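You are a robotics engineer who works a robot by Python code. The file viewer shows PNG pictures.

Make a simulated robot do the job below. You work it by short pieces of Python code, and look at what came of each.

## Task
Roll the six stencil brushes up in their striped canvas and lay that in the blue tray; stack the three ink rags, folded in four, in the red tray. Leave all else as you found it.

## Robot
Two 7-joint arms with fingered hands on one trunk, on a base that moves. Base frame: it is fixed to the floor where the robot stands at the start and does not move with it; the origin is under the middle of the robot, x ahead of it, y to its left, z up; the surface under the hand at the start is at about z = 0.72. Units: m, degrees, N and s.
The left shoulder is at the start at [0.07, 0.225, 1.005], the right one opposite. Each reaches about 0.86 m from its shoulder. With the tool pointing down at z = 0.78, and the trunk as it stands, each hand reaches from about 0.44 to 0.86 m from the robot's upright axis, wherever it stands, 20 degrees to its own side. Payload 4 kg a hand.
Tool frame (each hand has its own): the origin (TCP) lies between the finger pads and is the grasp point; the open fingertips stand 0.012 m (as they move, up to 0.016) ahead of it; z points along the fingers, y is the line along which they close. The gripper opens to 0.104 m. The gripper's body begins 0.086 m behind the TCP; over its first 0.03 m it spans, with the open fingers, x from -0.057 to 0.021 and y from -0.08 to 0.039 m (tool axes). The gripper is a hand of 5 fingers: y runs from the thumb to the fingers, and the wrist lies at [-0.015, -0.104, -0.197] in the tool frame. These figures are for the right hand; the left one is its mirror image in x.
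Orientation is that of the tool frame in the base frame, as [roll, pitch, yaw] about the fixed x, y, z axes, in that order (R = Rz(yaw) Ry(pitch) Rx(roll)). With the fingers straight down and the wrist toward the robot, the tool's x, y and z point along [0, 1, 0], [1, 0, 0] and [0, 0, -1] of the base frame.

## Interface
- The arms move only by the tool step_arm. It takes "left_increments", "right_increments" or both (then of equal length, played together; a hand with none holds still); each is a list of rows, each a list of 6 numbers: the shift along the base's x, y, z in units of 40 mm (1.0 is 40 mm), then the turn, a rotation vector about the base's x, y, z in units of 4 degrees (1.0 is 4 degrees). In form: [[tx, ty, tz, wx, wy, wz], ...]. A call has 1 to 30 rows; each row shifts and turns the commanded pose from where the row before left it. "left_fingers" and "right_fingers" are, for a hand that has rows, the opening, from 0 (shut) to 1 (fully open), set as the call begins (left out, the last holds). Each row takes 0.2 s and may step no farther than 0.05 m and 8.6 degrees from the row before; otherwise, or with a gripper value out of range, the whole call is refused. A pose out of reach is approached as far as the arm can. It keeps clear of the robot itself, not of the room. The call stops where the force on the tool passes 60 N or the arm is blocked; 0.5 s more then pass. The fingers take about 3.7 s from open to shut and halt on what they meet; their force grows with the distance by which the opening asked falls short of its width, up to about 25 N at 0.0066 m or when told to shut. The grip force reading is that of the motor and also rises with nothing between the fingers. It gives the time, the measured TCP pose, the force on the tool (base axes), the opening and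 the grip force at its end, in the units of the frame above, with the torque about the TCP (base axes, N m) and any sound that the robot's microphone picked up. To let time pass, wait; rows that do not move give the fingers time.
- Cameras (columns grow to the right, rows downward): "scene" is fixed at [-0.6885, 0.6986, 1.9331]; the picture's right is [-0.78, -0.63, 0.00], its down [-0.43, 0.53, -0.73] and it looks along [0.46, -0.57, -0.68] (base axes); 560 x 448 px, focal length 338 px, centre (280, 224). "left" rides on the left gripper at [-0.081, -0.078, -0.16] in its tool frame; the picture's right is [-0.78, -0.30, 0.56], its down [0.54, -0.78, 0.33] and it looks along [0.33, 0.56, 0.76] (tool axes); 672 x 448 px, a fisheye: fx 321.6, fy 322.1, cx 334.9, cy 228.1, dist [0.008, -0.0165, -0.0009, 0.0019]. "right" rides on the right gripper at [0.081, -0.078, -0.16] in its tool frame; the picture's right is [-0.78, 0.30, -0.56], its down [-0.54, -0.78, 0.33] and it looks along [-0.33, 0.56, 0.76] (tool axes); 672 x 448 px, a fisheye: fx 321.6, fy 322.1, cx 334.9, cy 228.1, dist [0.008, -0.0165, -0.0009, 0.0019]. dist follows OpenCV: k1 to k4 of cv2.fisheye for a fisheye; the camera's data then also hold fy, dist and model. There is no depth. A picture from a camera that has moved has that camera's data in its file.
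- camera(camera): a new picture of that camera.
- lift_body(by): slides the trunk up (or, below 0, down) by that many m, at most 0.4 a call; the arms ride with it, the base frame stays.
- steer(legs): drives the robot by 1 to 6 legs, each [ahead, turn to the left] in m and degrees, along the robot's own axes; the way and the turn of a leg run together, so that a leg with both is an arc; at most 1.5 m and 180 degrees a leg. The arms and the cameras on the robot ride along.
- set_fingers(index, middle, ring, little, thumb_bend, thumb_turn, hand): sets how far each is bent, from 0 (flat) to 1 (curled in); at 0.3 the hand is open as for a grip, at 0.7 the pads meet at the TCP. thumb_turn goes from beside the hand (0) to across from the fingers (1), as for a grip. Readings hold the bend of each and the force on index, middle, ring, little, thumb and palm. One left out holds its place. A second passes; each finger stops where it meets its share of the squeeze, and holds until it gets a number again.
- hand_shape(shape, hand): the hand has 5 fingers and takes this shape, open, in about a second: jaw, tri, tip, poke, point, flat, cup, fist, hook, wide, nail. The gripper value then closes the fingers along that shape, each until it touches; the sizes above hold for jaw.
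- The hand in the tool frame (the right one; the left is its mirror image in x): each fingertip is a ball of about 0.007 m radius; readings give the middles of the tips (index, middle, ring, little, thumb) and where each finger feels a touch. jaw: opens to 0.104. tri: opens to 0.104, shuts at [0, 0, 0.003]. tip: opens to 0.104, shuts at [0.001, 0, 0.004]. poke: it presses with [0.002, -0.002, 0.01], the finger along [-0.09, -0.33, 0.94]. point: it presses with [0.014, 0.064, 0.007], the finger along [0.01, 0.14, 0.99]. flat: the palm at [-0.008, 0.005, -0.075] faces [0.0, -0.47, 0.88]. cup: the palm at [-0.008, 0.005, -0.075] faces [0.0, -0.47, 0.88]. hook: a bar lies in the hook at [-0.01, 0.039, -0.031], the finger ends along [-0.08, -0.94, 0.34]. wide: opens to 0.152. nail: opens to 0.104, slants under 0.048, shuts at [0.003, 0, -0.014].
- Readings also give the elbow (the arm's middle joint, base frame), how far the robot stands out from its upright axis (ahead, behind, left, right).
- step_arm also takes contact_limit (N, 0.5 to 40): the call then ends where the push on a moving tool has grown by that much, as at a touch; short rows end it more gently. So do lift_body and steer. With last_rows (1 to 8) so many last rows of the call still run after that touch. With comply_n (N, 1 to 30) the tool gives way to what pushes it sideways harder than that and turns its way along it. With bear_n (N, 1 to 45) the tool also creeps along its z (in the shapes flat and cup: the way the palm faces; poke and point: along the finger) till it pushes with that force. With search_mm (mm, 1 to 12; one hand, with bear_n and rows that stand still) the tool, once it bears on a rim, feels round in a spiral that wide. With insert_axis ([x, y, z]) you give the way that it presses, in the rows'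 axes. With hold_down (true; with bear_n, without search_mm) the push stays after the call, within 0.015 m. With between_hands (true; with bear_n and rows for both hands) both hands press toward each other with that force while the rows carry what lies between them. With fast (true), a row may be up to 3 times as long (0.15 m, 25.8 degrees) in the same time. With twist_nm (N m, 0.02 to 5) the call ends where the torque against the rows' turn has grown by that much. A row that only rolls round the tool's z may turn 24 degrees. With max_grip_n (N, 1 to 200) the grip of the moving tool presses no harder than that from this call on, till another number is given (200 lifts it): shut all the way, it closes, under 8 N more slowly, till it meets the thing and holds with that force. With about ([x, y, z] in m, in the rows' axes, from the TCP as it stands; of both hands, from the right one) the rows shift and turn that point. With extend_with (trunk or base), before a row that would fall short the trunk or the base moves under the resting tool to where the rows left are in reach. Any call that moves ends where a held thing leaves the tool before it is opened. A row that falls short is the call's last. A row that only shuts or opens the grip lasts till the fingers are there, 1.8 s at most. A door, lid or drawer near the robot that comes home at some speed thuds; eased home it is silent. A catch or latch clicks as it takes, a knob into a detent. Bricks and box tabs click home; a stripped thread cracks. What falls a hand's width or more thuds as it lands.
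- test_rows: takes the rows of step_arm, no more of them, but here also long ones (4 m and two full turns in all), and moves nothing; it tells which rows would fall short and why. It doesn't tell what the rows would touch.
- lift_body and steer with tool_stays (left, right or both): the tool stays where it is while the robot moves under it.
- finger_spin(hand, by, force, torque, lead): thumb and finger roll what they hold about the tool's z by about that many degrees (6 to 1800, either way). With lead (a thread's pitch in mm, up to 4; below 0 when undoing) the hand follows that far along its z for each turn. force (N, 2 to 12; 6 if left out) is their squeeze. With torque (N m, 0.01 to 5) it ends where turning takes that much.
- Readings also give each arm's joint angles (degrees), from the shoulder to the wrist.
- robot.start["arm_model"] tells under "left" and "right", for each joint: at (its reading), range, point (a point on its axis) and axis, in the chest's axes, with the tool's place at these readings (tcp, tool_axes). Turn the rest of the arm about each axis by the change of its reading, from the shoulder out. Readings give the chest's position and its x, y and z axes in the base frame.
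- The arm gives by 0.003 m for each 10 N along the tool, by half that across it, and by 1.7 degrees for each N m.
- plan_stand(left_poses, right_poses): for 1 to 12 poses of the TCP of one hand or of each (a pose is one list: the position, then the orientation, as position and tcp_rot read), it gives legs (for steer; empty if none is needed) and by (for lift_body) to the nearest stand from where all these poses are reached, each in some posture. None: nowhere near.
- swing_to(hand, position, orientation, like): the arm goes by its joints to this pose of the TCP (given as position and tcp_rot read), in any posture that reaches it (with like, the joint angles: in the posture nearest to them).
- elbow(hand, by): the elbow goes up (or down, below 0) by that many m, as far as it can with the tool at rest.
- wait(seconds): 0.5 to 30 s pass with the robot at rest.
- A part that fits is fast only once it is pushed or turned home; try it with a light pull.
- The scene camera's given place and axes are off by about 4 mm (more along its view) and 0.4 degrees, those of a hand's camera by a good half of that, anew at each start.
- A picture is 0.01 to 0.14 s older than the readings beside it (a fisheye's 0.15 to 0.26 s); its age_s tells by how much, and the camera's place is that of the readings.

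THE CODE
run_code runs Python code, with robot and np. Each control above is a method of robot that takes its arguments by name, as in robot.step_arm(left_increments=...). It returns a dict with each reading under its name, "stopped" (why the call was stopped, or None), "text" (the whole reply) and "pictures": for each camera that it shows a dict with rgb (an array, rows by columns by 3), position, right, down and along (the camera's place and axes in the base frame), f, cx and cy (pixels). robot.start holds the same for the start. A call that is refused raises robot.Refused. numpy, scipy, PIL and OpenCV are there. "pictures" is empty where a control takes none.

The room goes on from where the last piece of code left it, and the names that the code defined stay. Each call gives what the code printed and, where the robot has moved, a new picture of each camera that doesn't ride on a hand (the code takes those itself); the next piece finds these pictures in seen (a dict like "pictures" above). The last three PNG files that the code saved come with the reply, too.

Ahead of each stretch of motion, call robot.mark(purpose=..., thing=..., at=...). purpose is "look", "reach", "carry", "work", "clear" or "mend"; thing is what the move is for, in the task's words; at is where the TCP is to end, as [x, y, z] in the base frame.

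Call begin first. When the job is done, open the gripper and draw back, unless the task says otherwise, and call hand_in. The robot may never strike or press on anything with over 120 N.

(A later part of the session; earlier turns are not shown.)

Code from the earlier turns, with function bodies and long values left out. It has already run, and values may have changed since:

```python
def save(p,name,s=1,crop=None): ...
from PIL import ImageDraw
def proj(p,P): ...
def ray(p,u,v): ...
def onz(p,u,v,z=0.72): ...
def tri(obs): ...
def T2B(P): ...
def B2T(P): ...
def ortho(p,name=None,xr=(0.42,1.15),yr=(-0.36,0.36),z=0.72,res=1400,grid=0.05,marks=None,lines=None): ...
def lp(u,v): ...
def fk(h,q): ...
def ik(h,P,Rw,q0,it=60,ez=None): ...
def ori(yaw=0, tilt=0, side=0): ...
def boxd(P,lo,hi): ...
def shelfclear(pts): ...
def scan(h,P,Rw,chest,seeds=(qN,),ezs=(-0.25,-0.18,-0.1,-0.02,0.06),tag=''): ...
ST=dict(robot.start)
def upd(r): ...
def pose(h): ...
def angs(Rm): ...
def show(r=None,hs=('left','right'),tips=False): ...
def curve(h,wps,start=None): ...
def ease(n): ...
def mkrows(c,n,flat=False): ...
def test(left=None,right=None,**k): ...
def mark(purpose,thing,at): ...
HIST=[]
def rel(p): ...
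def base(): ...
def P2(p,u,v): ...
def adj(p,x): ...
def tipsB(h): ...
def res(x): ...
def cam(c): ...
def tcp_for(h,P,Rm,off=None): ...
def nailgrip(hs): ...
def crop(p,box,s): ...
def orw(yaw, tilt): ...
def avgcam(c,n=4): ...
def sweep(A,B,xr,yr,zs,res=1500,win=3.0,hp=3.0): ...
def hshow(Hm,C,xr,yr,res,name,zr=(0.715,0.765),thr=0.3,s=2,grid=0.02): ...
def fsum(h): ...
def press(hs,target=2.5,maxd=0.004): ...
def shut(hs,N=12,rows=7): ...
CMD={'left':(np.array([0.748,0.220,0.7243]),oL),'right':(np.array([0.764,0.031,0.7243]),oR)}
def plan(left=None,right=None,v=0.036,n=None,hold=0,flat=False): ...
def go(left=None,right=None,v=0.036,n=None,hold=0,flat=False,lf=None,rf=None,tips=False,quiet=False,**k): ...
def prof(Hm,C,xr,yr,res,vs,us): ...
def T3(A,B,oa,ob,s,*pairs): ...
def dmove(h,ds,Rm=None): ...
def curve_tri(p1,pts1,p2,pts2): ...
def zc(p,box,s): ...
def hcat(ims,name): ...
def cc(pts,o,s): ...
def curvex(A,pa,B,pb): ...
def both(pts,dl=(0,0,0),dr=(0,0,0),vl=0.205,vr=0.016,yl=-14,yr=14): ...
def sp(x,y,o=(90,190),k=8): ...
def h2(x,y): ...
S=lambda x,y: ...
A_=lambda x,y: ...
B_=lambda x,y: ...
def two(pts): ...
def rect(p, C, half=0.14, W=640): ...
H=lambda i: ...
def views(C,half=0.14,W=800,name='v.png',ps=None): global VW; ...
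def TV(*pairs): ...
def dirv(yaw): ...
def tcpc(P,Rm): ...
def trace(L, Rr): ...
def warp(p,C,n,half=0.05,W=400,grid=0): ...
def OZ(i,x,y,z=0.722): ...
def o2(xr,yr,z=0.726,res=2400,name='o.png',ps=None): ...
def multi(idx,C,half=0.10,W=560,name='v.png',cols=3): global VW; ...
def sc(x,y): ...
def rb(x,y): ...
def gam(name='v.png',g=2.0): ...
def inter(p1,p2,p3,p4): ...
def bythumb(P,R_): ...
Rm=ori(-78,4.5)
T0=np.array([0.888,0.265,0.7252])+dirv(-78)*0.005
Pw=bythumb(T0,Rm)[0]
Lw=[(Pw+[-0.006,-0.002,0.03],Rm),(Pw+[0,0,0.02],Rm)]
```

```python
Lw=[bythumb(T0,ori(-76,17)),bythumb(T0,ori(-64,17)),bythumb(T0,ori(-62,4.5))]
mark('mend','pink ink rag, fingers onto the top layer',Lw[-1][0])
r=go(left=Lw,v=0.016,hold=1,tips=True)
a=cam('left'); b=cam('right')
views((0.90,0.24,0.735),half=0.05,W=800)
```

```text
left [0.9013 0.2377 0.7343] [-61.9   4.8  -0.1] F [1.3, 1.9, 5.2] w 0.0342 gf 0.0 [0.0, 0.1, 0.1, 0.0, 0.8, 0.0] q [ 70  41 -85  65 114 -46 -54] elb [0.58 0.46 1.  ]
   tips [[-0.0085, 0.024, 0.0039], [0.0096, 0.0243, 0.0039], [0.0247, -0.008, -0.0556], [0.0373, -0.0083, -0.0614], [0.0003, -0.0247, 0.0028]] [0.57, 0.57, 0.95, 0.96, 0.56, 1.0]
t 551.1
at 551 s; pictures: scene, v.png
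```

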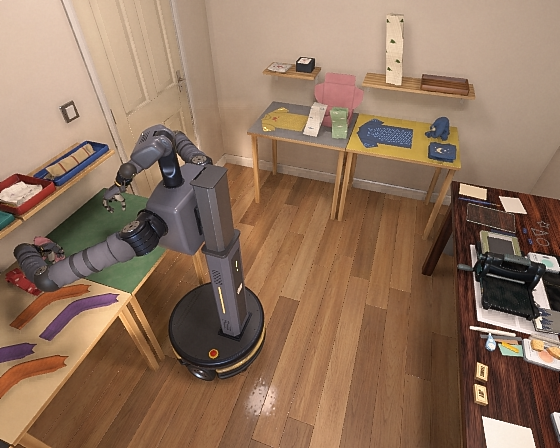

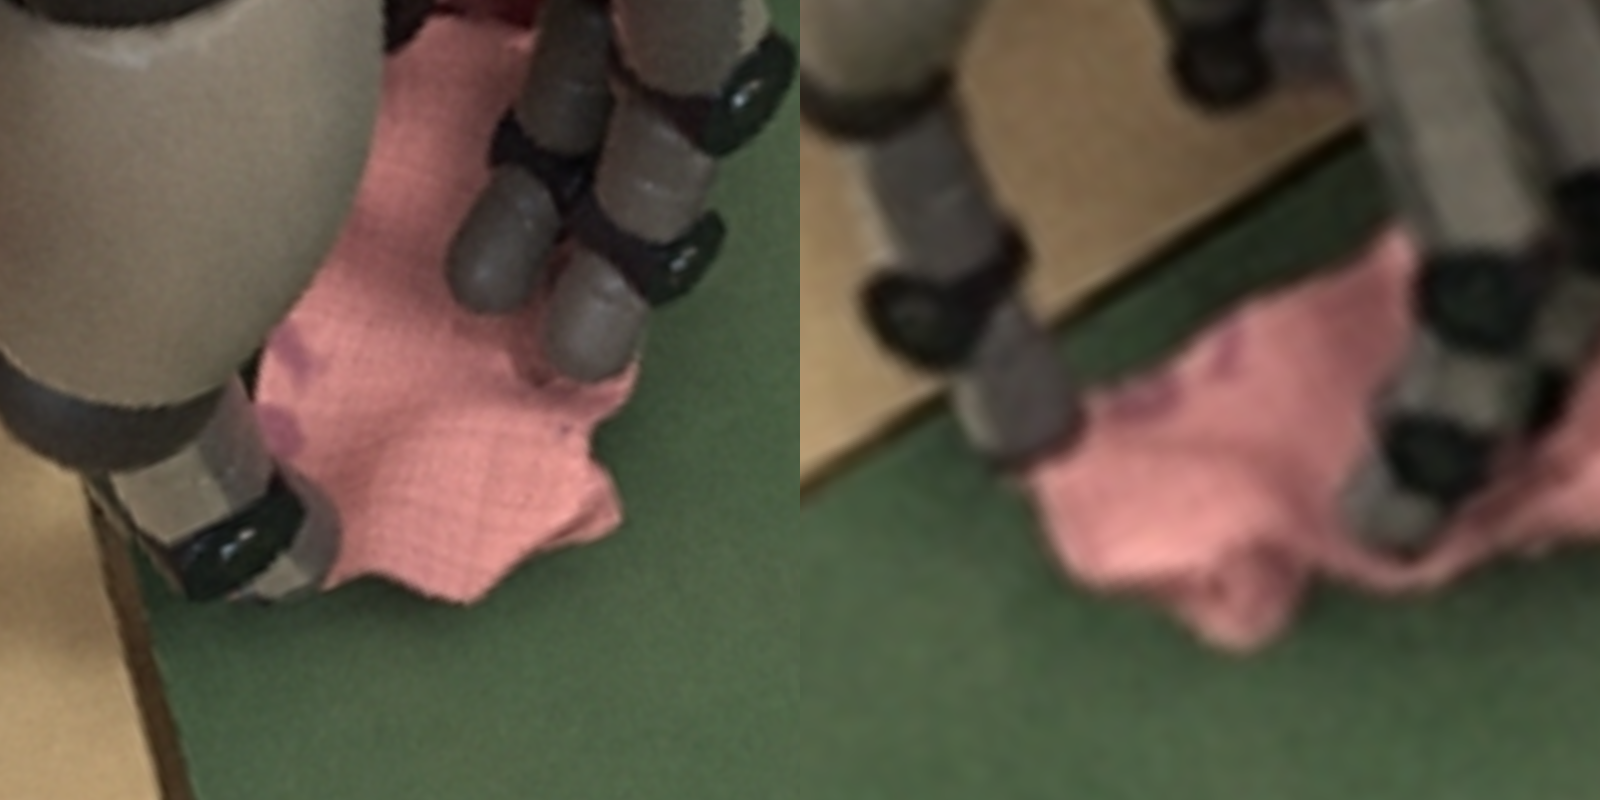

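```python
r=go(left=[bythumb(T0+[0,0,-0.0008],ori(-62,3.0))],n=1,quiet=True)
shut(['left'],12,8)
a=cam('left'); b=cam('right')
views((0.90,0.24,0.735),half=0.05,W=800)
```

```text
left [0.9002 0.2378 0.7335] [-61.9   3.   -0. ] F [1.6, 0.7, 7.5] w 0.0 gf 12.3 [0.1, 0.0, 0.0, 0.0, 2.5, 0.0] q [ 72  40 -88  65 114 -46 -53] elb [0.58 0.46 1.  ]
   tips [[-0.008, 0.0001, 0.0033], [0.0105, 0.0009, 0.0026], [0.025, -0.0067, -0.0585], [0.0357, -0.0067, -0.0646], [0.0016, -0.0104, 0.0042]] [0.71, 0.72, 0.98, 0.98, 0.7, 1.0]
t 554.1
at 554 s; pictures: scene, v.png
```

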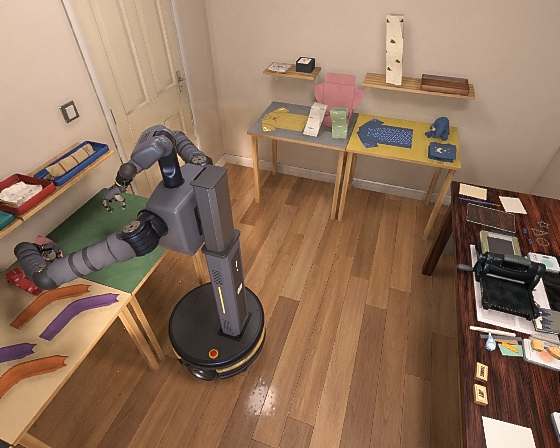

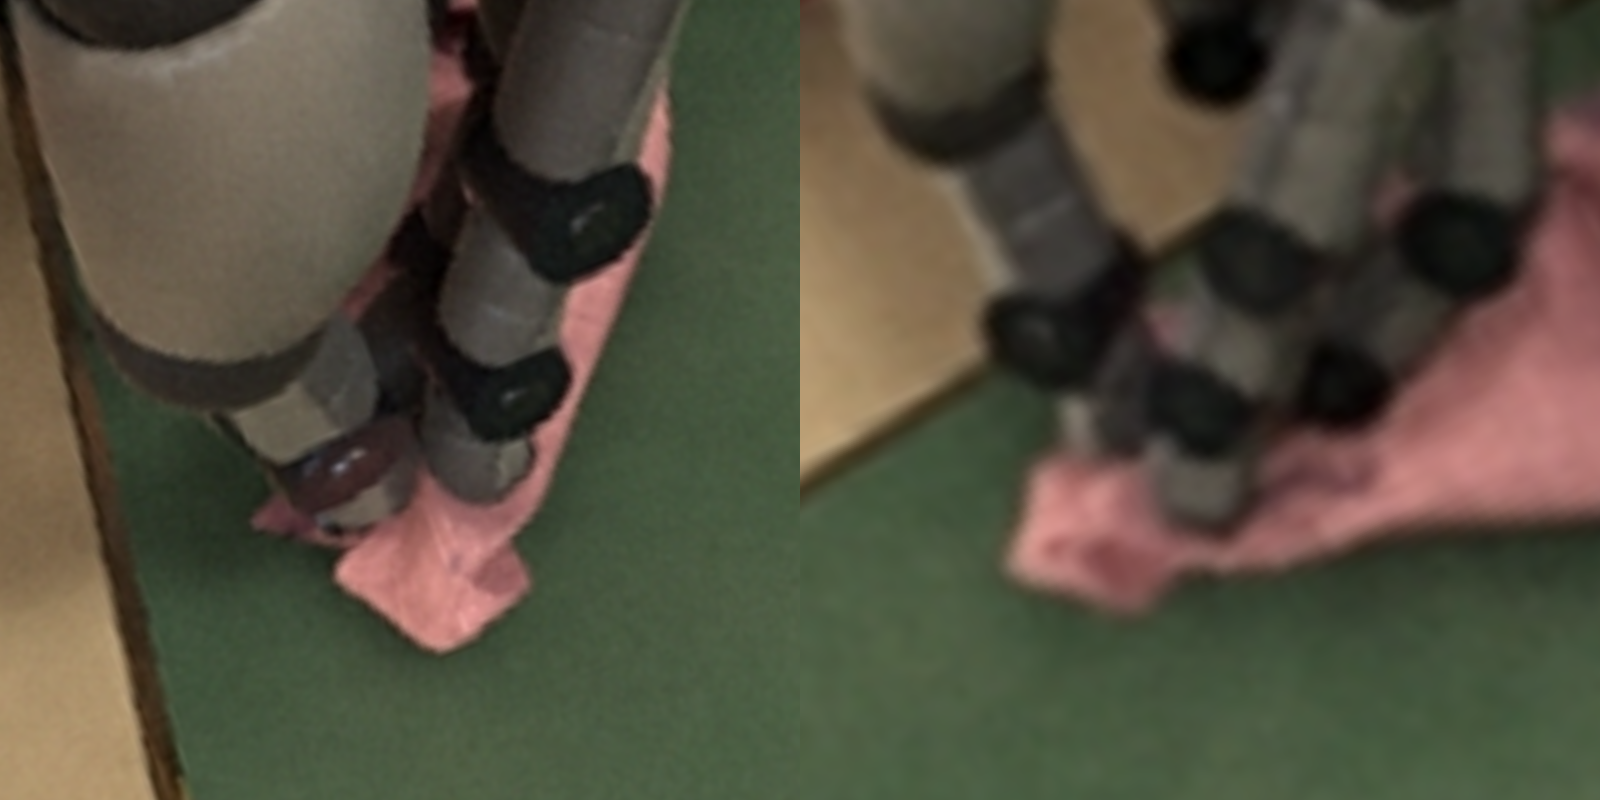

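```python
CMD.pop('left',None)
Lw=[((0.895,0.235,0.748),ori(-61,2)),((0.85,0.21,0.775),ori(-55,0)),((0.79,0.17,0.87),ori(-45,-1)),((0.757,0.145,0.97),ori(-35,-3)),((0.75,0.135,1.06),ori(-30,-5))]
r=test(left=Lw,v=0.03)
if 'every row is in reach' in r['text']:
    mark('work','pink ink rag, let it hang open',Lw[-1][0])
    r=go(left=Lw,v=0.03,tips=True,hold=3)
    a=cam('left'); b=cam('right')
    views((0.745,0.13,0.88),half=0.18,W=800)
```

```text
15 rows: every row is in reach
left [0.7502 0.1357 1.0558] [-30.2  -4.9  -0.4] F [3.2, 0.1, -5.9] w 0.0 gf 11.5 [0.0, 0.0, 0.0, 0.1, 0.0, 0.0] q [115  43 -88 110  94 -76  40] elb [0.56 0.47 1.19]
   tips [[-0.0093, 0.0002, 0.0026], [0.0064, 0.0001, 0.0041], [0.0258, -0.0038, -0.0661], [0.0372, -0.0048, -0.0699], [-0.0005, -0.01, 0.0041]] [0.7, 0.71, 1.0, 1.0, 0.7, 1.0]
t 557.9
at 559 s; pictures: scene, v.png
```

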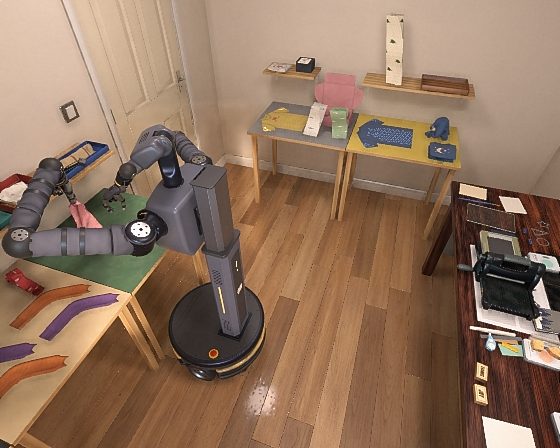

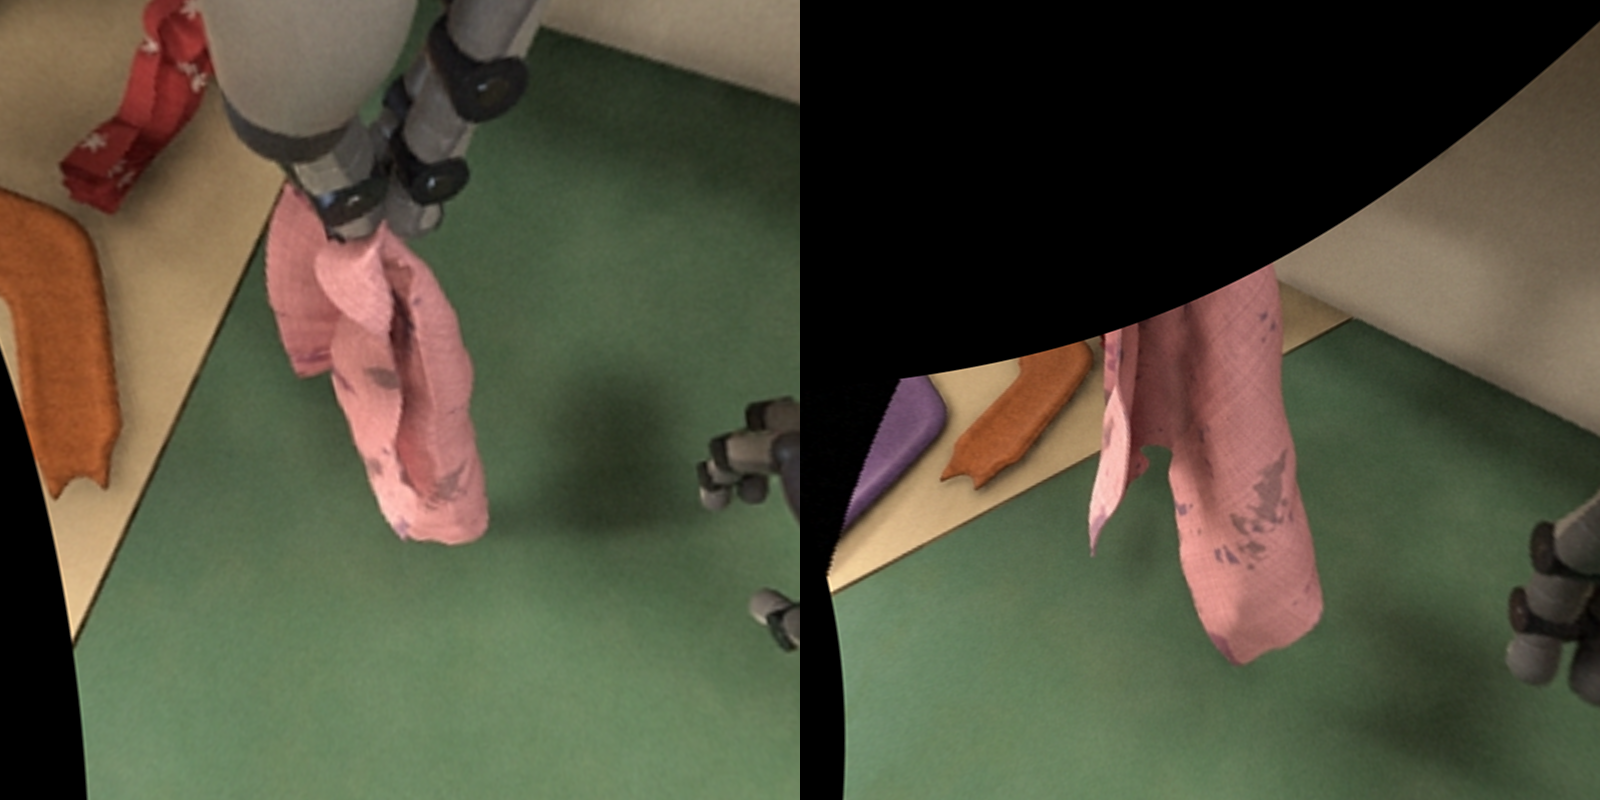

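```python
a=cam('left'); b=cam('right');a1,b1=a,b
a=cam('left'); b=cam('right'); s=cam('scene')
print(np.abs(a['rgb'].astype(int)-a1['rgb']).max(axis=2).__gt__(50).sum(),np.abs(b['rgb'].astype(int)-b1['rgb']).max(axis=2).__gt__(50).sum())
views((0.72,0.135,0.86),half=0.11,W=800)
save(s,'s.png',9,crop=(45,165,125,245))
```

```text
863 3523
at 563 s; pictures: v.png, s.png
```

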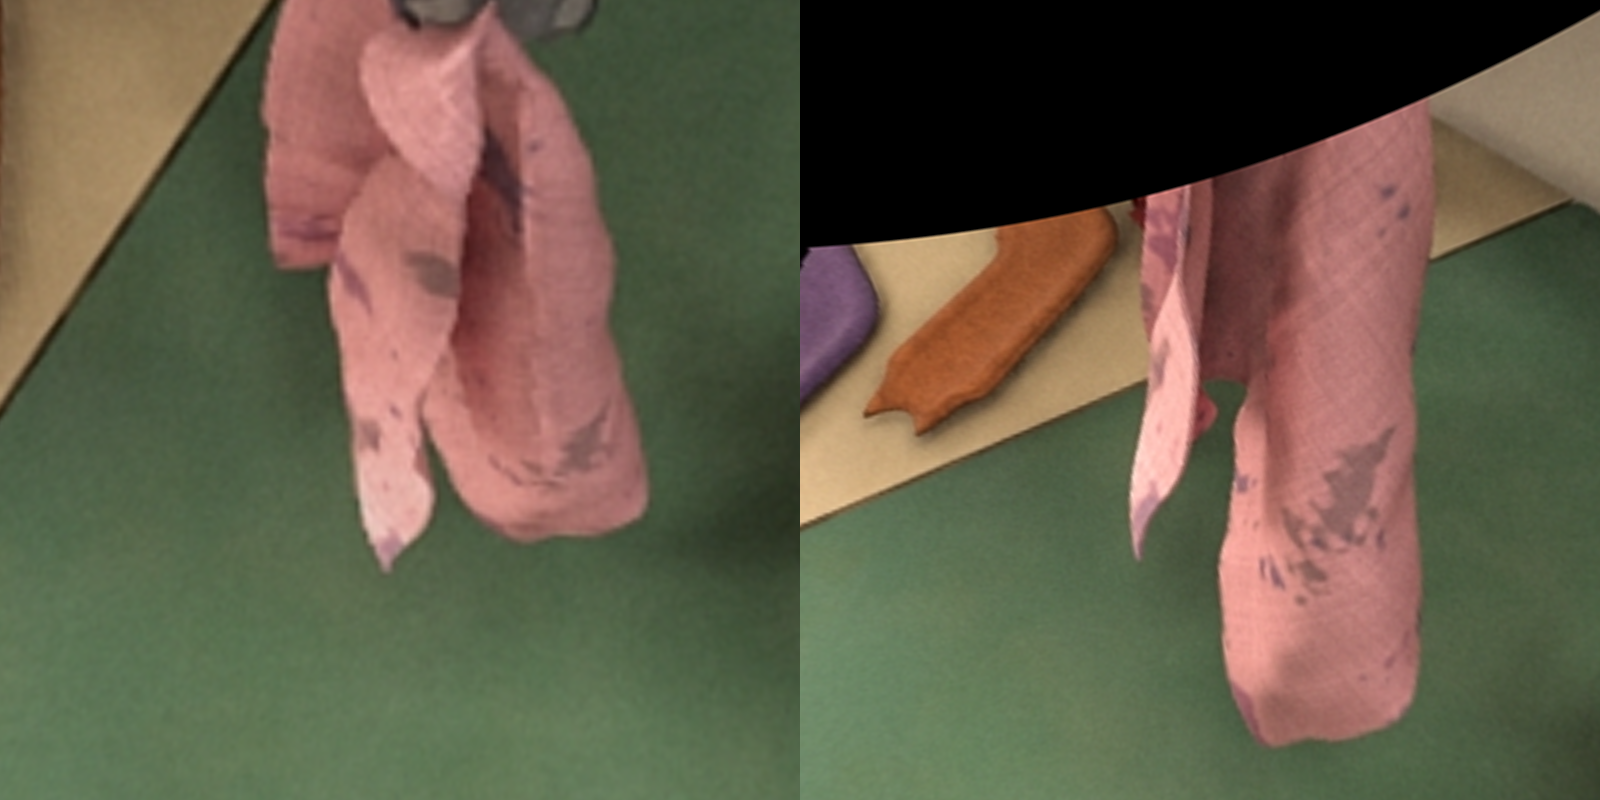

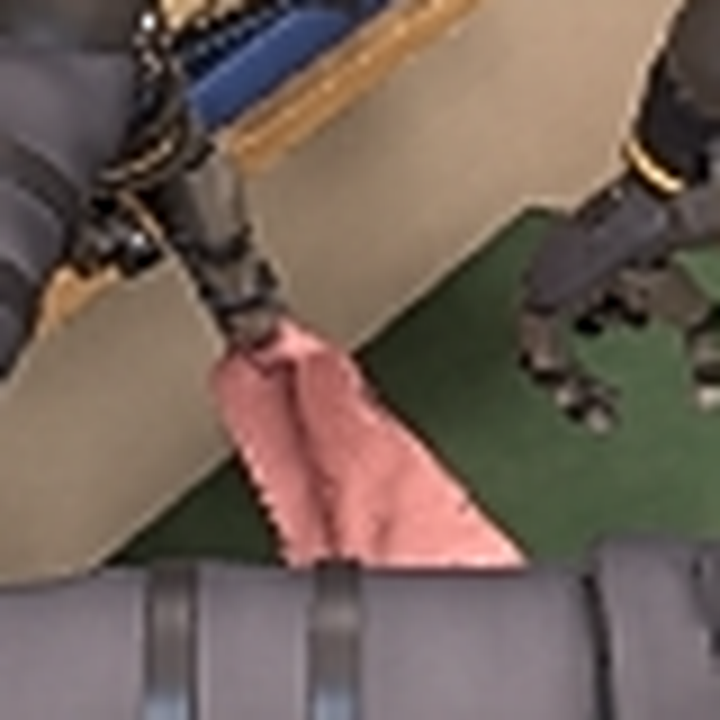

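```python
def settle(n=8,th=150):
    global a,b
    a=cam('left'); b=cam('right')
    for i in range(n):
        a1,b1=a,b;a=cam('left'); b=cam('right');del HIST[-4:-2]
        d=[int((np.abs(p['rgb'].astype(int)-q['rgb']).max(axis=2)>50).sum()) for p,q in ((a,a1),(b,b1))];print(d,end=' ')
        if max(d)<th:break
settle(8)
views((0.72,0.135,0.86),half=0.11,W=800)
```

```text
[0, 0]
at 563 s; pictures: v.png
```

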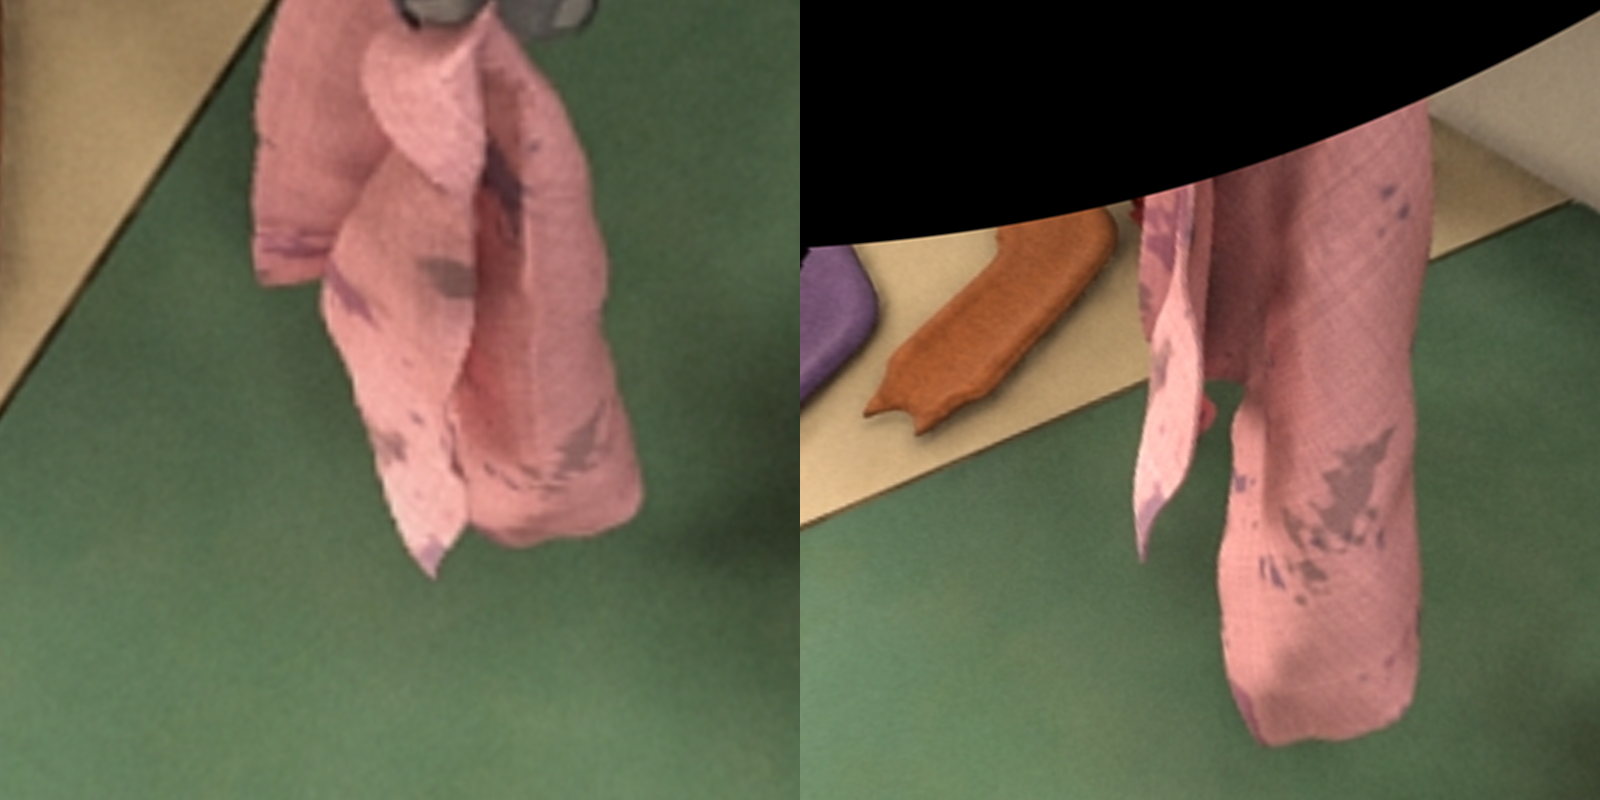

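```python
o=TV(('tip',434,578,1142,562),('pst',431,555,1150,515),('gray',388,443,1160,362),('dot',416,418,1180,345),('purple',348,290,1160,245),('bulge',467,520,1188,475),('big',578,448,1355,485),('low',520,545,1270,745),('lowR',640,510,1410,710),('dots',533,146,1388,190),('dot2',418,493,1163,440))
print(pose('left')[0],np.linalg.norm(o['tip']-pose('left')[0]))
print('edge1');trace([(410,545),(390,500),(372,440),(350,370)],[(1142,562),(1132,510),(1138,440),(1150,370),(1160,320),(1178,285),(1185,200)])
print('edge2');trace([(450,550),(467,520),(460,450),(450,410),(470,340)],[(1142,562),(1160,510),(1188,475),(1200,420),(1203,340),(1190,290),(1195,200)])
```

```text
tip [0.683  0.1026 0.8513] [0.1 0.2]
pst [0.6874 0.106  0.8629] [-0.1 -0.1]
gray [0.7045 0.129  0.8862] [-0.1 -0.2]
dot [0.711  0.1266 0.8909] [0.9 1.4]
purple [0.7274 0.1584 0.8955] [2.3 3.5]
bulge [0.6977 0.1028 0.8748] [0.6 0.9]
big [0.7325 0.0859 0.8653] [-0.3 -0.6]
low [0.7159 0.0836 0.7431] [0.3 0.5]
lowR [0.741  0.0563 0.7886] [-0.2 -0.4]
dots [0.7827 0.1357 0.9052] [0.9 2.1]
dot2 [0.6984 0.117  0.873 ] [0.2 0.3]
[0.75016165 0.13566871 1.0558    ] 0.21782272659359705
edge1
(410, 545) [0.6865 0.1122 0.8644] 0.1 [1133.  496.]
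(390, 500) [0.6938 0.1227 0.8677] 0.1 [1137.  447.]
(372, 440) [0.704  0.134  0.8774] 0.1 [1149.  377.]
(350, 370) [0.7163 0.1477 0.8822] 0.0 [1162.  316.]
edge2
(450, 550) [0.6902 0.1023 0.8701] 0.1 [1167.  502.]
(467, 520) [0.6976 0.1022 0.8841] 0.1 [1194.  449.]
(460, 450) [0.7031 0.1102 0.9392] 0.1 [1194.  214.]
(450, 410) [0.7089 0.1171 0.9368] 4.4 [1195.  200.]
(470, 340) [0.7203 0.124  0.9309] 25.0 [1195.  200.]
at 563 s; pictures: none, as the robot has not moved
```

```python
for yaw,tilt,side in [(12,-10,50),(12,-20,45),(20,-15,55),(0,-15,45),(30,-10,55)]:
    Rm=ori(yaw,tilt,side)
    print((yaw,tilt,side),end=' ');r=test(right=[((0.725,-0.005,0.885),Rm),((0.718,0.085,0.872),Rm)],left=[((0.755,0.135,1.06),ori(5,-5))],v=0.035)
    q_,e=ik('right',np.array([0.718,0.085,0.872])-np.array([0.257,0.035,1.086]),Rm,ST['right_joint angles'],ez=-0.12,it=200);print(np.round(q_),round(e,4))
```

```text
(12, -10, 50) 13 rows: every row is in reach
[  62.   39.  -74.  117. -122.   47.  -92.] 0.0
(12, -20, 45) 13 rows: every row is in reach
[  64.   33.  -69.  112. -111.   60.  -97.] 0.0
(20, -15, 55) 13 rows: every row is in reach
[  63.   38.  -73.  110. -102.   44. -109.] 0.0
(0, -15, 45) 13 rows: every row is in reach
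[  64.   35.  -73.  121. -131.   62.  -75.] 0.0001
(30, -10, 55) 13 rows: every row is in reach
[  63.   37.  -73.  105.  -88.   43. -131.] 0.0
at 563 s; pictures: scene
```

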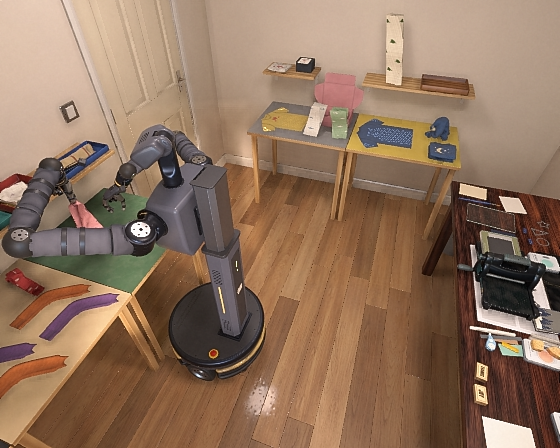

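```python
Rm=ori(8,-8,52)
mark('reach','pink ink rag, second corner',(0.715,0.095,0.872))
CMD.pop('left',None)
r=go(right=[((0.712,0.005,0.888),Rm)],left=[((0.755,0.137,1.06),ori(-6,-5))],v=0.022,hold=2,rf=0.26)
settle(6)
views((0.715,0.10,0.87),half=0.07,W=800)
```

```text
left [0.7554 0.1368 1.0594] [-5.9 -5.2  0.3] F [5.1, 2.1, -3.7] w 0.0 gf 11.2 [0.1, 0.0, 0.0, 0.1, 0.0, 0.0] q [120  38 -93 110  88 -84  67] elb [0.56 0.45 1.22]
right [0.7122 0.0047 0.8875] [ 8.1 -8.2 52.1] F [1.9, 0.9, 0.7] w 0.0275 gf 0.1 [0.0, 0.1, 0.0, 0.0, 0.0, 0.0] q [  68   55  -80  125 -118   36  -91] elb [ 0.51 -0.45  1.01]
t 566.4
[0, 0]
at 567 s; pictures: scene, v.png
```

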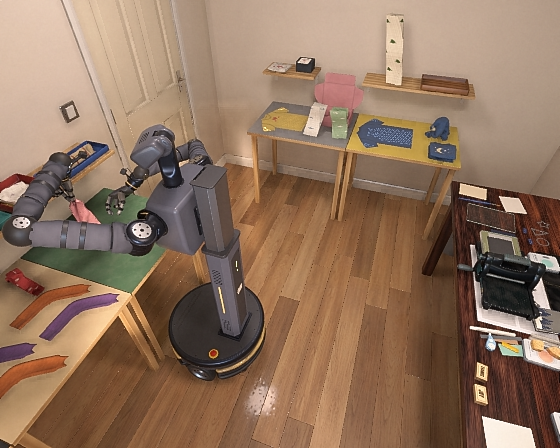

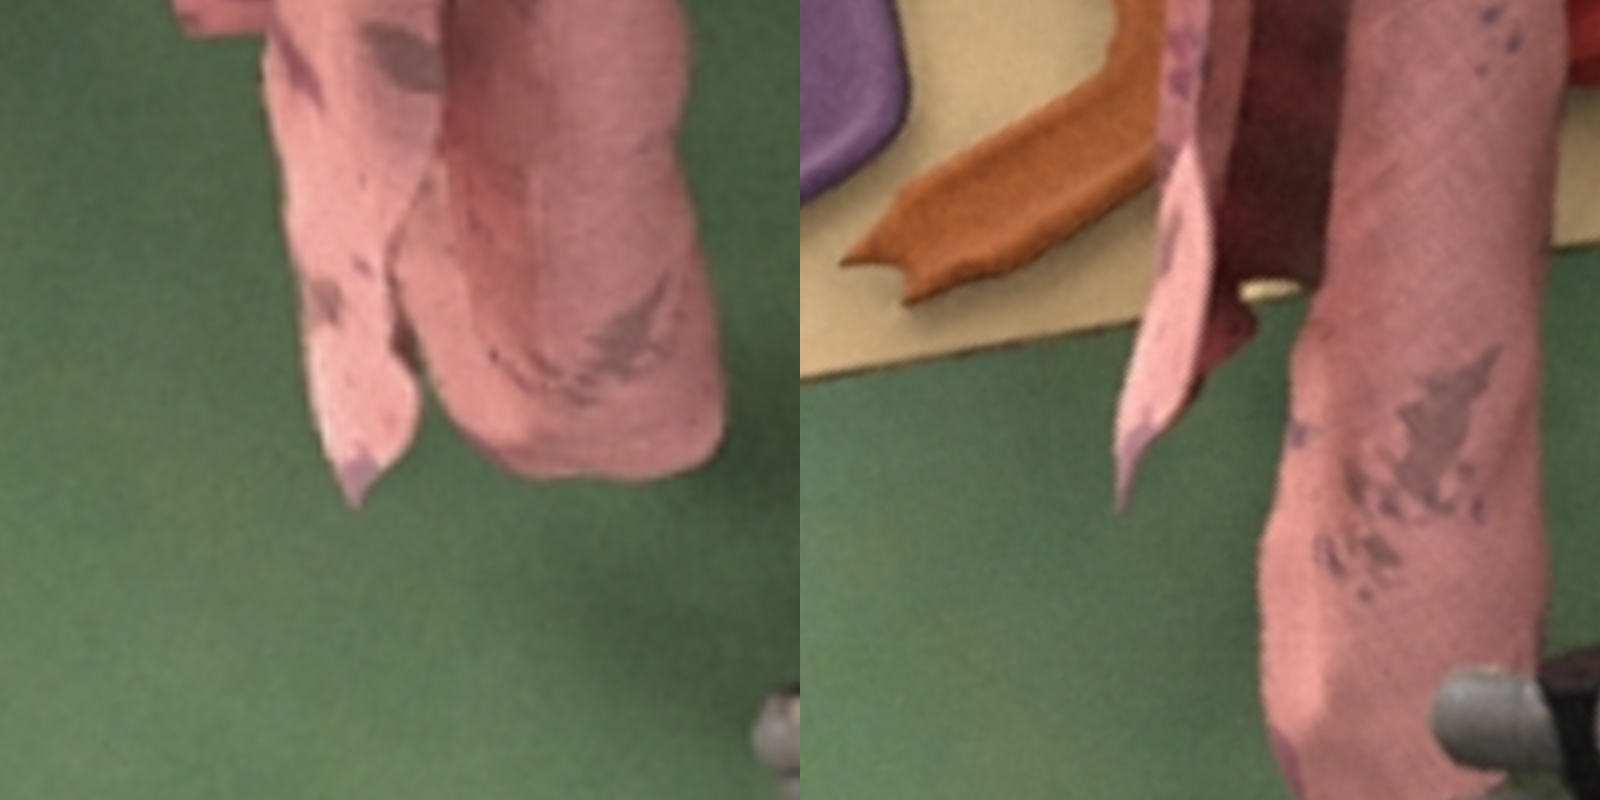

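```python
o=TV(('tip',358,512,1120,515),('pst',358,465,1140,437),('gray',323,297,1168,245),('dot2',349,381,1160,345),('bulge',418,405,1195,375),('big',628,340,1440,425),('blue',494,355,1325,555),('pur',468,445,1290,755))
print(pose('left')[0])
```

```text
tip [0.6979 0.0898 0.8556] [-0.  -0.1]
pst [0.7028 0.0953 0.8685] [-0.2 -0.4]
gray [0.714  0.1192 0.8897] [-0.1 -0.3]
dot2 [0.7096 0.1069 0.8781] [-0.  -0.1]
bulge [0.7148 0.0965 0.8797] [0.5 1.2]
big [0.7535 0.0839 0.8697] [-0.  -0.1]
blue [0.7408 0.1011 0.817 ] [-0.2 -0.6]
pur [0.7325 0.0937 0.7558] [-0.5 -1.4]
[0.75538826 0.13682737 1.0594    ]
at 567 s; pictures: none, as the robot has not moved
```

```python
Rm=ori(-2,-3,52)
Pp=np.array([0.7075,0.108,0.869]);T_=tcpc(Pp,Rm)
Rw_=[((0.709,0.055,0.880),ori(1,-4,52)),(T_,Rm)]
r=test(right=Rw_,v=0.02)
if 'every row is in reach' in r['text']:
    mark('reach','pink ink rag, second corner',T_)
    r=go(right=Rw_,v=0.02,rf=0.3,tips=True)
    settle(4)
    views((0.71,0.10,0.87),half=0.06,W=800)
```

```text
7 rows: every row is in reach
right [0.7076 0.1053 0.8718] [-2.1 -3.  51.8] F [1.9, 0.3, 1.1] w 0.0314 gf 0.1 [0.1, 0.1, 0.1, 0.0, 0.1, 0.1] q [  58   34  -77  127 -157   58  -62] elb [ 0.57 -0.36  0.94]
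   tips [[0.009, 0.0225, 0.0037], [-0.0088, 0.0231, 0.0039], [-0.0252, -0.0066, -0.0545], [-0.0371, -0.0082, -0.0614], [0.0005, -0.0234, 0.0033]] [0.58, 0.58, 0.95, 0.96, 0.58, 1.0]
t 568.4
[367, 1400] [0, 0]
at 569 s; pictures: scene, v.png
```

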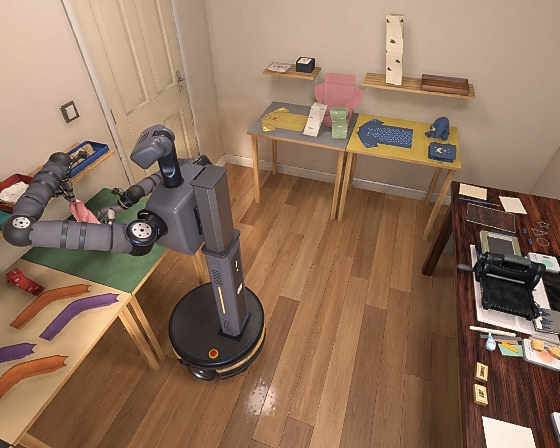

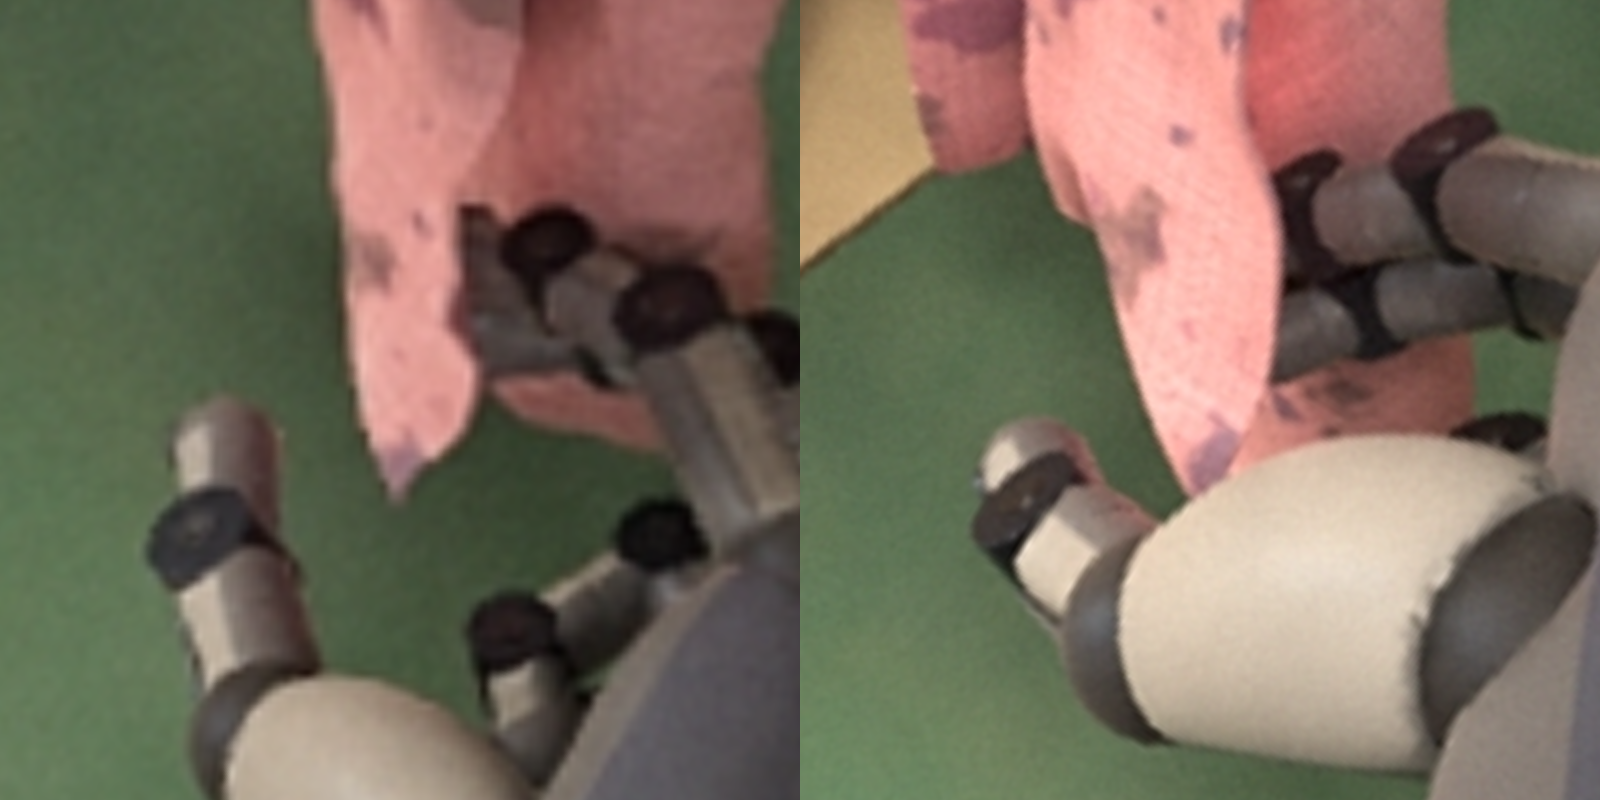

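```python
o=TV(('tip',398,505,1197,500),('pst',400,460,1213,455),('gray',372,260,1140,235),('dot2',400,355,1188,328),('dot',420,222,1181,134))
p,Rm_=pose('right')
for k in o: print(k,np.round(Rm_.T@(o[k]-p),4))
prev=[q for c,q in HIST if c=='right' and abs(B2T(q['position'])[1]-B2T(b['position'])[1])>0.05][-1];print(B2T(prev['position']),B2T(b['position']))
# rays of the lower edge in the present right view, drawn in the earlier right view and in the left view
ims=[]
for q in (prev,a):
    im,back=rect(q,(0.71,0.11,0.87),0.06,800);d=ImageDraw.Draw(im)
    c=q['position'];dd=T2B([0.71,0.11,0.87])-c;D_=np.linalg.norm(dd);dd/=D_;rr=np.cross(dd,[0,0,1.]);rr/=np.linalg.norm(rr);dn=np.cross(dd,rr)
    def pj(X): w=X-c;w=w/(w@dd)*D_;return ((w@rr+0.06)/0.12*800,(w@dn+0.06)/0.12*800)
    for x,y in [(1165,465),(1140,395),(1112,330),(1092,260),(1080,220)]:
        for z in np.arange(0.83,0.90,0.005):
            X=onz(b,*VW[1][1](x-800,y),z);u_,v_=pj(X);d.ellipse([u_-2,v_-2,u_+2,v_+2],fill=(0,0,255) if round(z*1000)%10 else (255,255,0))
    ims.append(im)
hcat(ims,'w.png')
```

```text
tip [0.7001 0.0886 0.8661] [-0.5  1.9]
pst [0.7051 0.0926 0.8684] [-0.   0.2]
gray [0.7161 0.1171 0.8892] [-0.   0.1]
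dot2 [0.7126 0.1044 0.8818] [-0.   0.2]
dot [0.7229 0.1152 0.9063] [0.  0.1]
tip [-0.0152 -0.0065 -0.0095]
pst [-0.0107 -0.0018 -0.0079]
gray [ 0.0215  0.0071 -0.0015]
dot2 [ 0.0076  0.0045 -0.0069]
dot [ 0.0342  0.0131 -0.0135]
[ 0.66763772 -0.08250009  1.06360144] [0.63258377 0.02877047 1.04276255]
at 569 s; pictures: w.png
```

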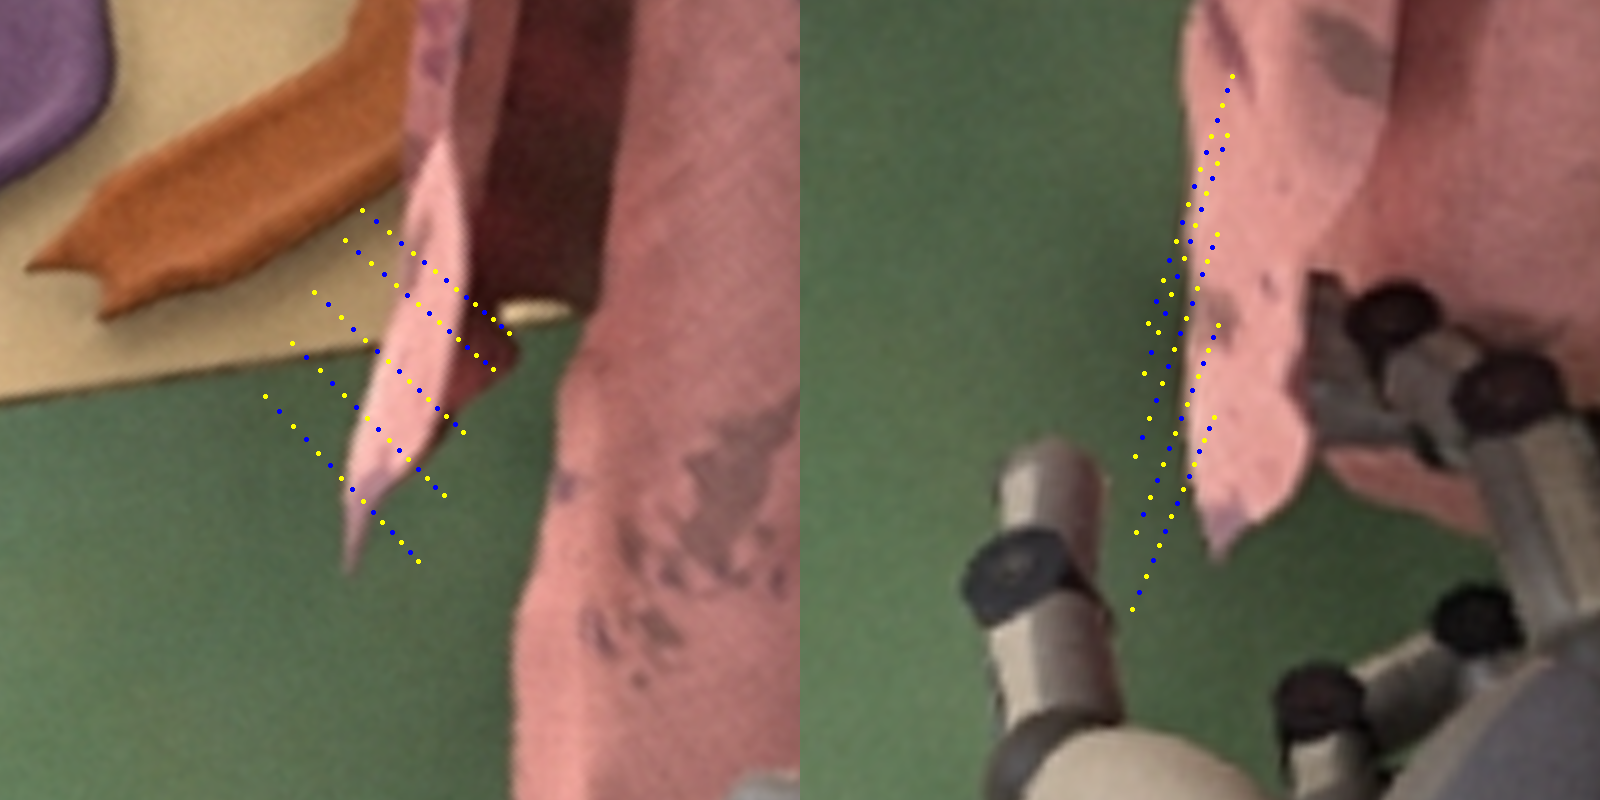

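```python
shut(['right'],12,7)
a=cam('left'); b=cam('right')
views((0.71,0.10,0.87),half=0.06,W=800)
```

```text
right [0.7075 0.1053 0.8721] [-2.1 -3.  51.8] F [1.8, 0.8, 0.9] w 0.0 gf 11.7 [0.0, 0.1, 0.0, 0.0, 0.0, 0.1] q [  58   34  -77  127 -156   58  -62] elb [ 0.57 -0.36  0.94]
   tips [[0.0111, 0.0014, 0.0046], [-0.0129, -0.0011, 0.0039], [-0.0254, -0.0062, -0.0647], [-0.0361, -0.0066, -0.0701], [-0.0024, -0.0067, 0.0026]] [0.7, 0.72, 1.0, 1.0, 0.7, 1.0]
t 572.4
at 573 s; pictures: scene, v.png
```

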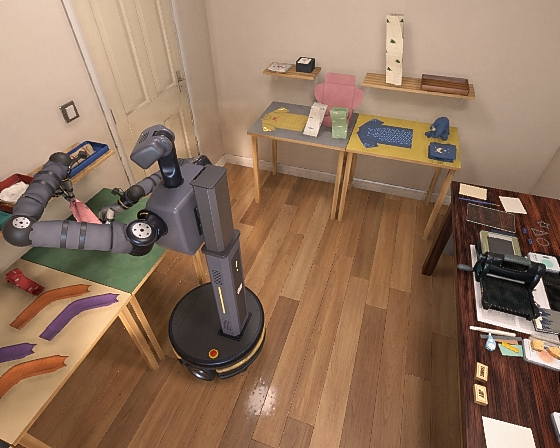

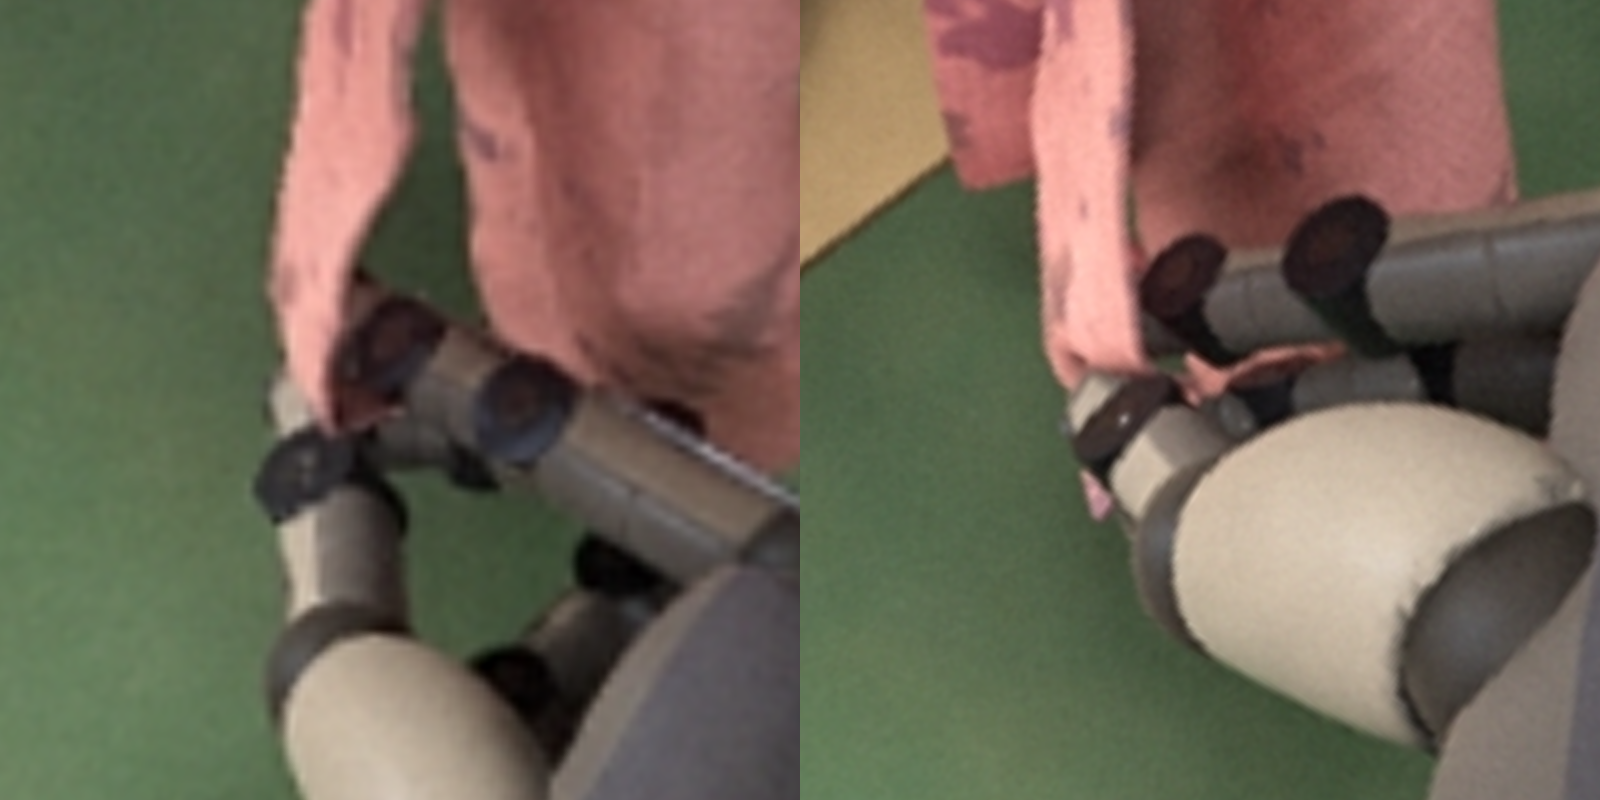

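```python
RL=ori(-25,0,0);RR=ori(12,-2)
Rw_=[((0.712,-0.015,0.895),ori(5,-3,30)),((0.715,-0.092,0.985),RR)]
Lw=[((0.737,0.12,1.025),ori(-15,-3)),((0.715,0.103,0.985),RL)]
CMD.clear()
r=test(left=Lw,right=Rw_,v=0.03)
if 'every row is in reach' in r['text']:
    mark('work','pink ink rag, spread by two corners',Rw_[-1][0])
    r=go(left=Lw,right=Rw_,v=0.03,tips=True,hold=2)
    settle(4)
    views((0.70,0.005,0.88),half=0.15,W=800)
    s=cam('scene')
    hcat([warp(p,(0.705,0,0.86),(-1,0,0.05),0.17,560,0.05) for p in (a,b,s)],'w.png')
```

```text
12 rows: every row is in reach
left [0.7147 0.1036 0.985 ] [-24.8  -0.2   0.1] F [3.8, 1.6, -2.4] w 0.0 gf 12.0 [0.1, 0.0, 0.0, 0.0, 0.0, 0.1] q [112  42 -95 126  77 -70  64] elb [0.57 0.47 1.18]
   tips [[-0.0093, 0.0002, 0.0026], [0.0064, 0.0001, 0.0041], [0.0258, -0.0038, -0.0661], [0.0372, -0.0048, -0.0699], [0.0013, -0.0087, 0.0037]] [0.7, 0.71, 1.0, 1.0, 0.7, 1.0]
right [ 0.7147 -0.0921  0.9853] [12.  -1.9 -0. ] F [0.1, 0.4, -1.5] w 0.0 gf 12.4 [0.0, 0.0, 0.0, 0.0, 0.1, 0.0] q [  99   48  -79  128 -107   87 -113] elb [ 0.56 -0.42  1.12]
   tips [[0.0111, 0.0014, 0.0046], [-0.0126, -0.0007, 0.0034], [-0.0245, -0.0039, -0.0654], [-0.0367, -0.0051, -0.0704], [-0.0014, -0.0062, 0.0034]] [0.7, 0.72, 1.0, 1.0, 0.7, 1.0]
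t 576.5
[588, 366] [150, 56] [452, 1] [0, 0]
at 579 s; pictures: scene, v.png, w.png
```

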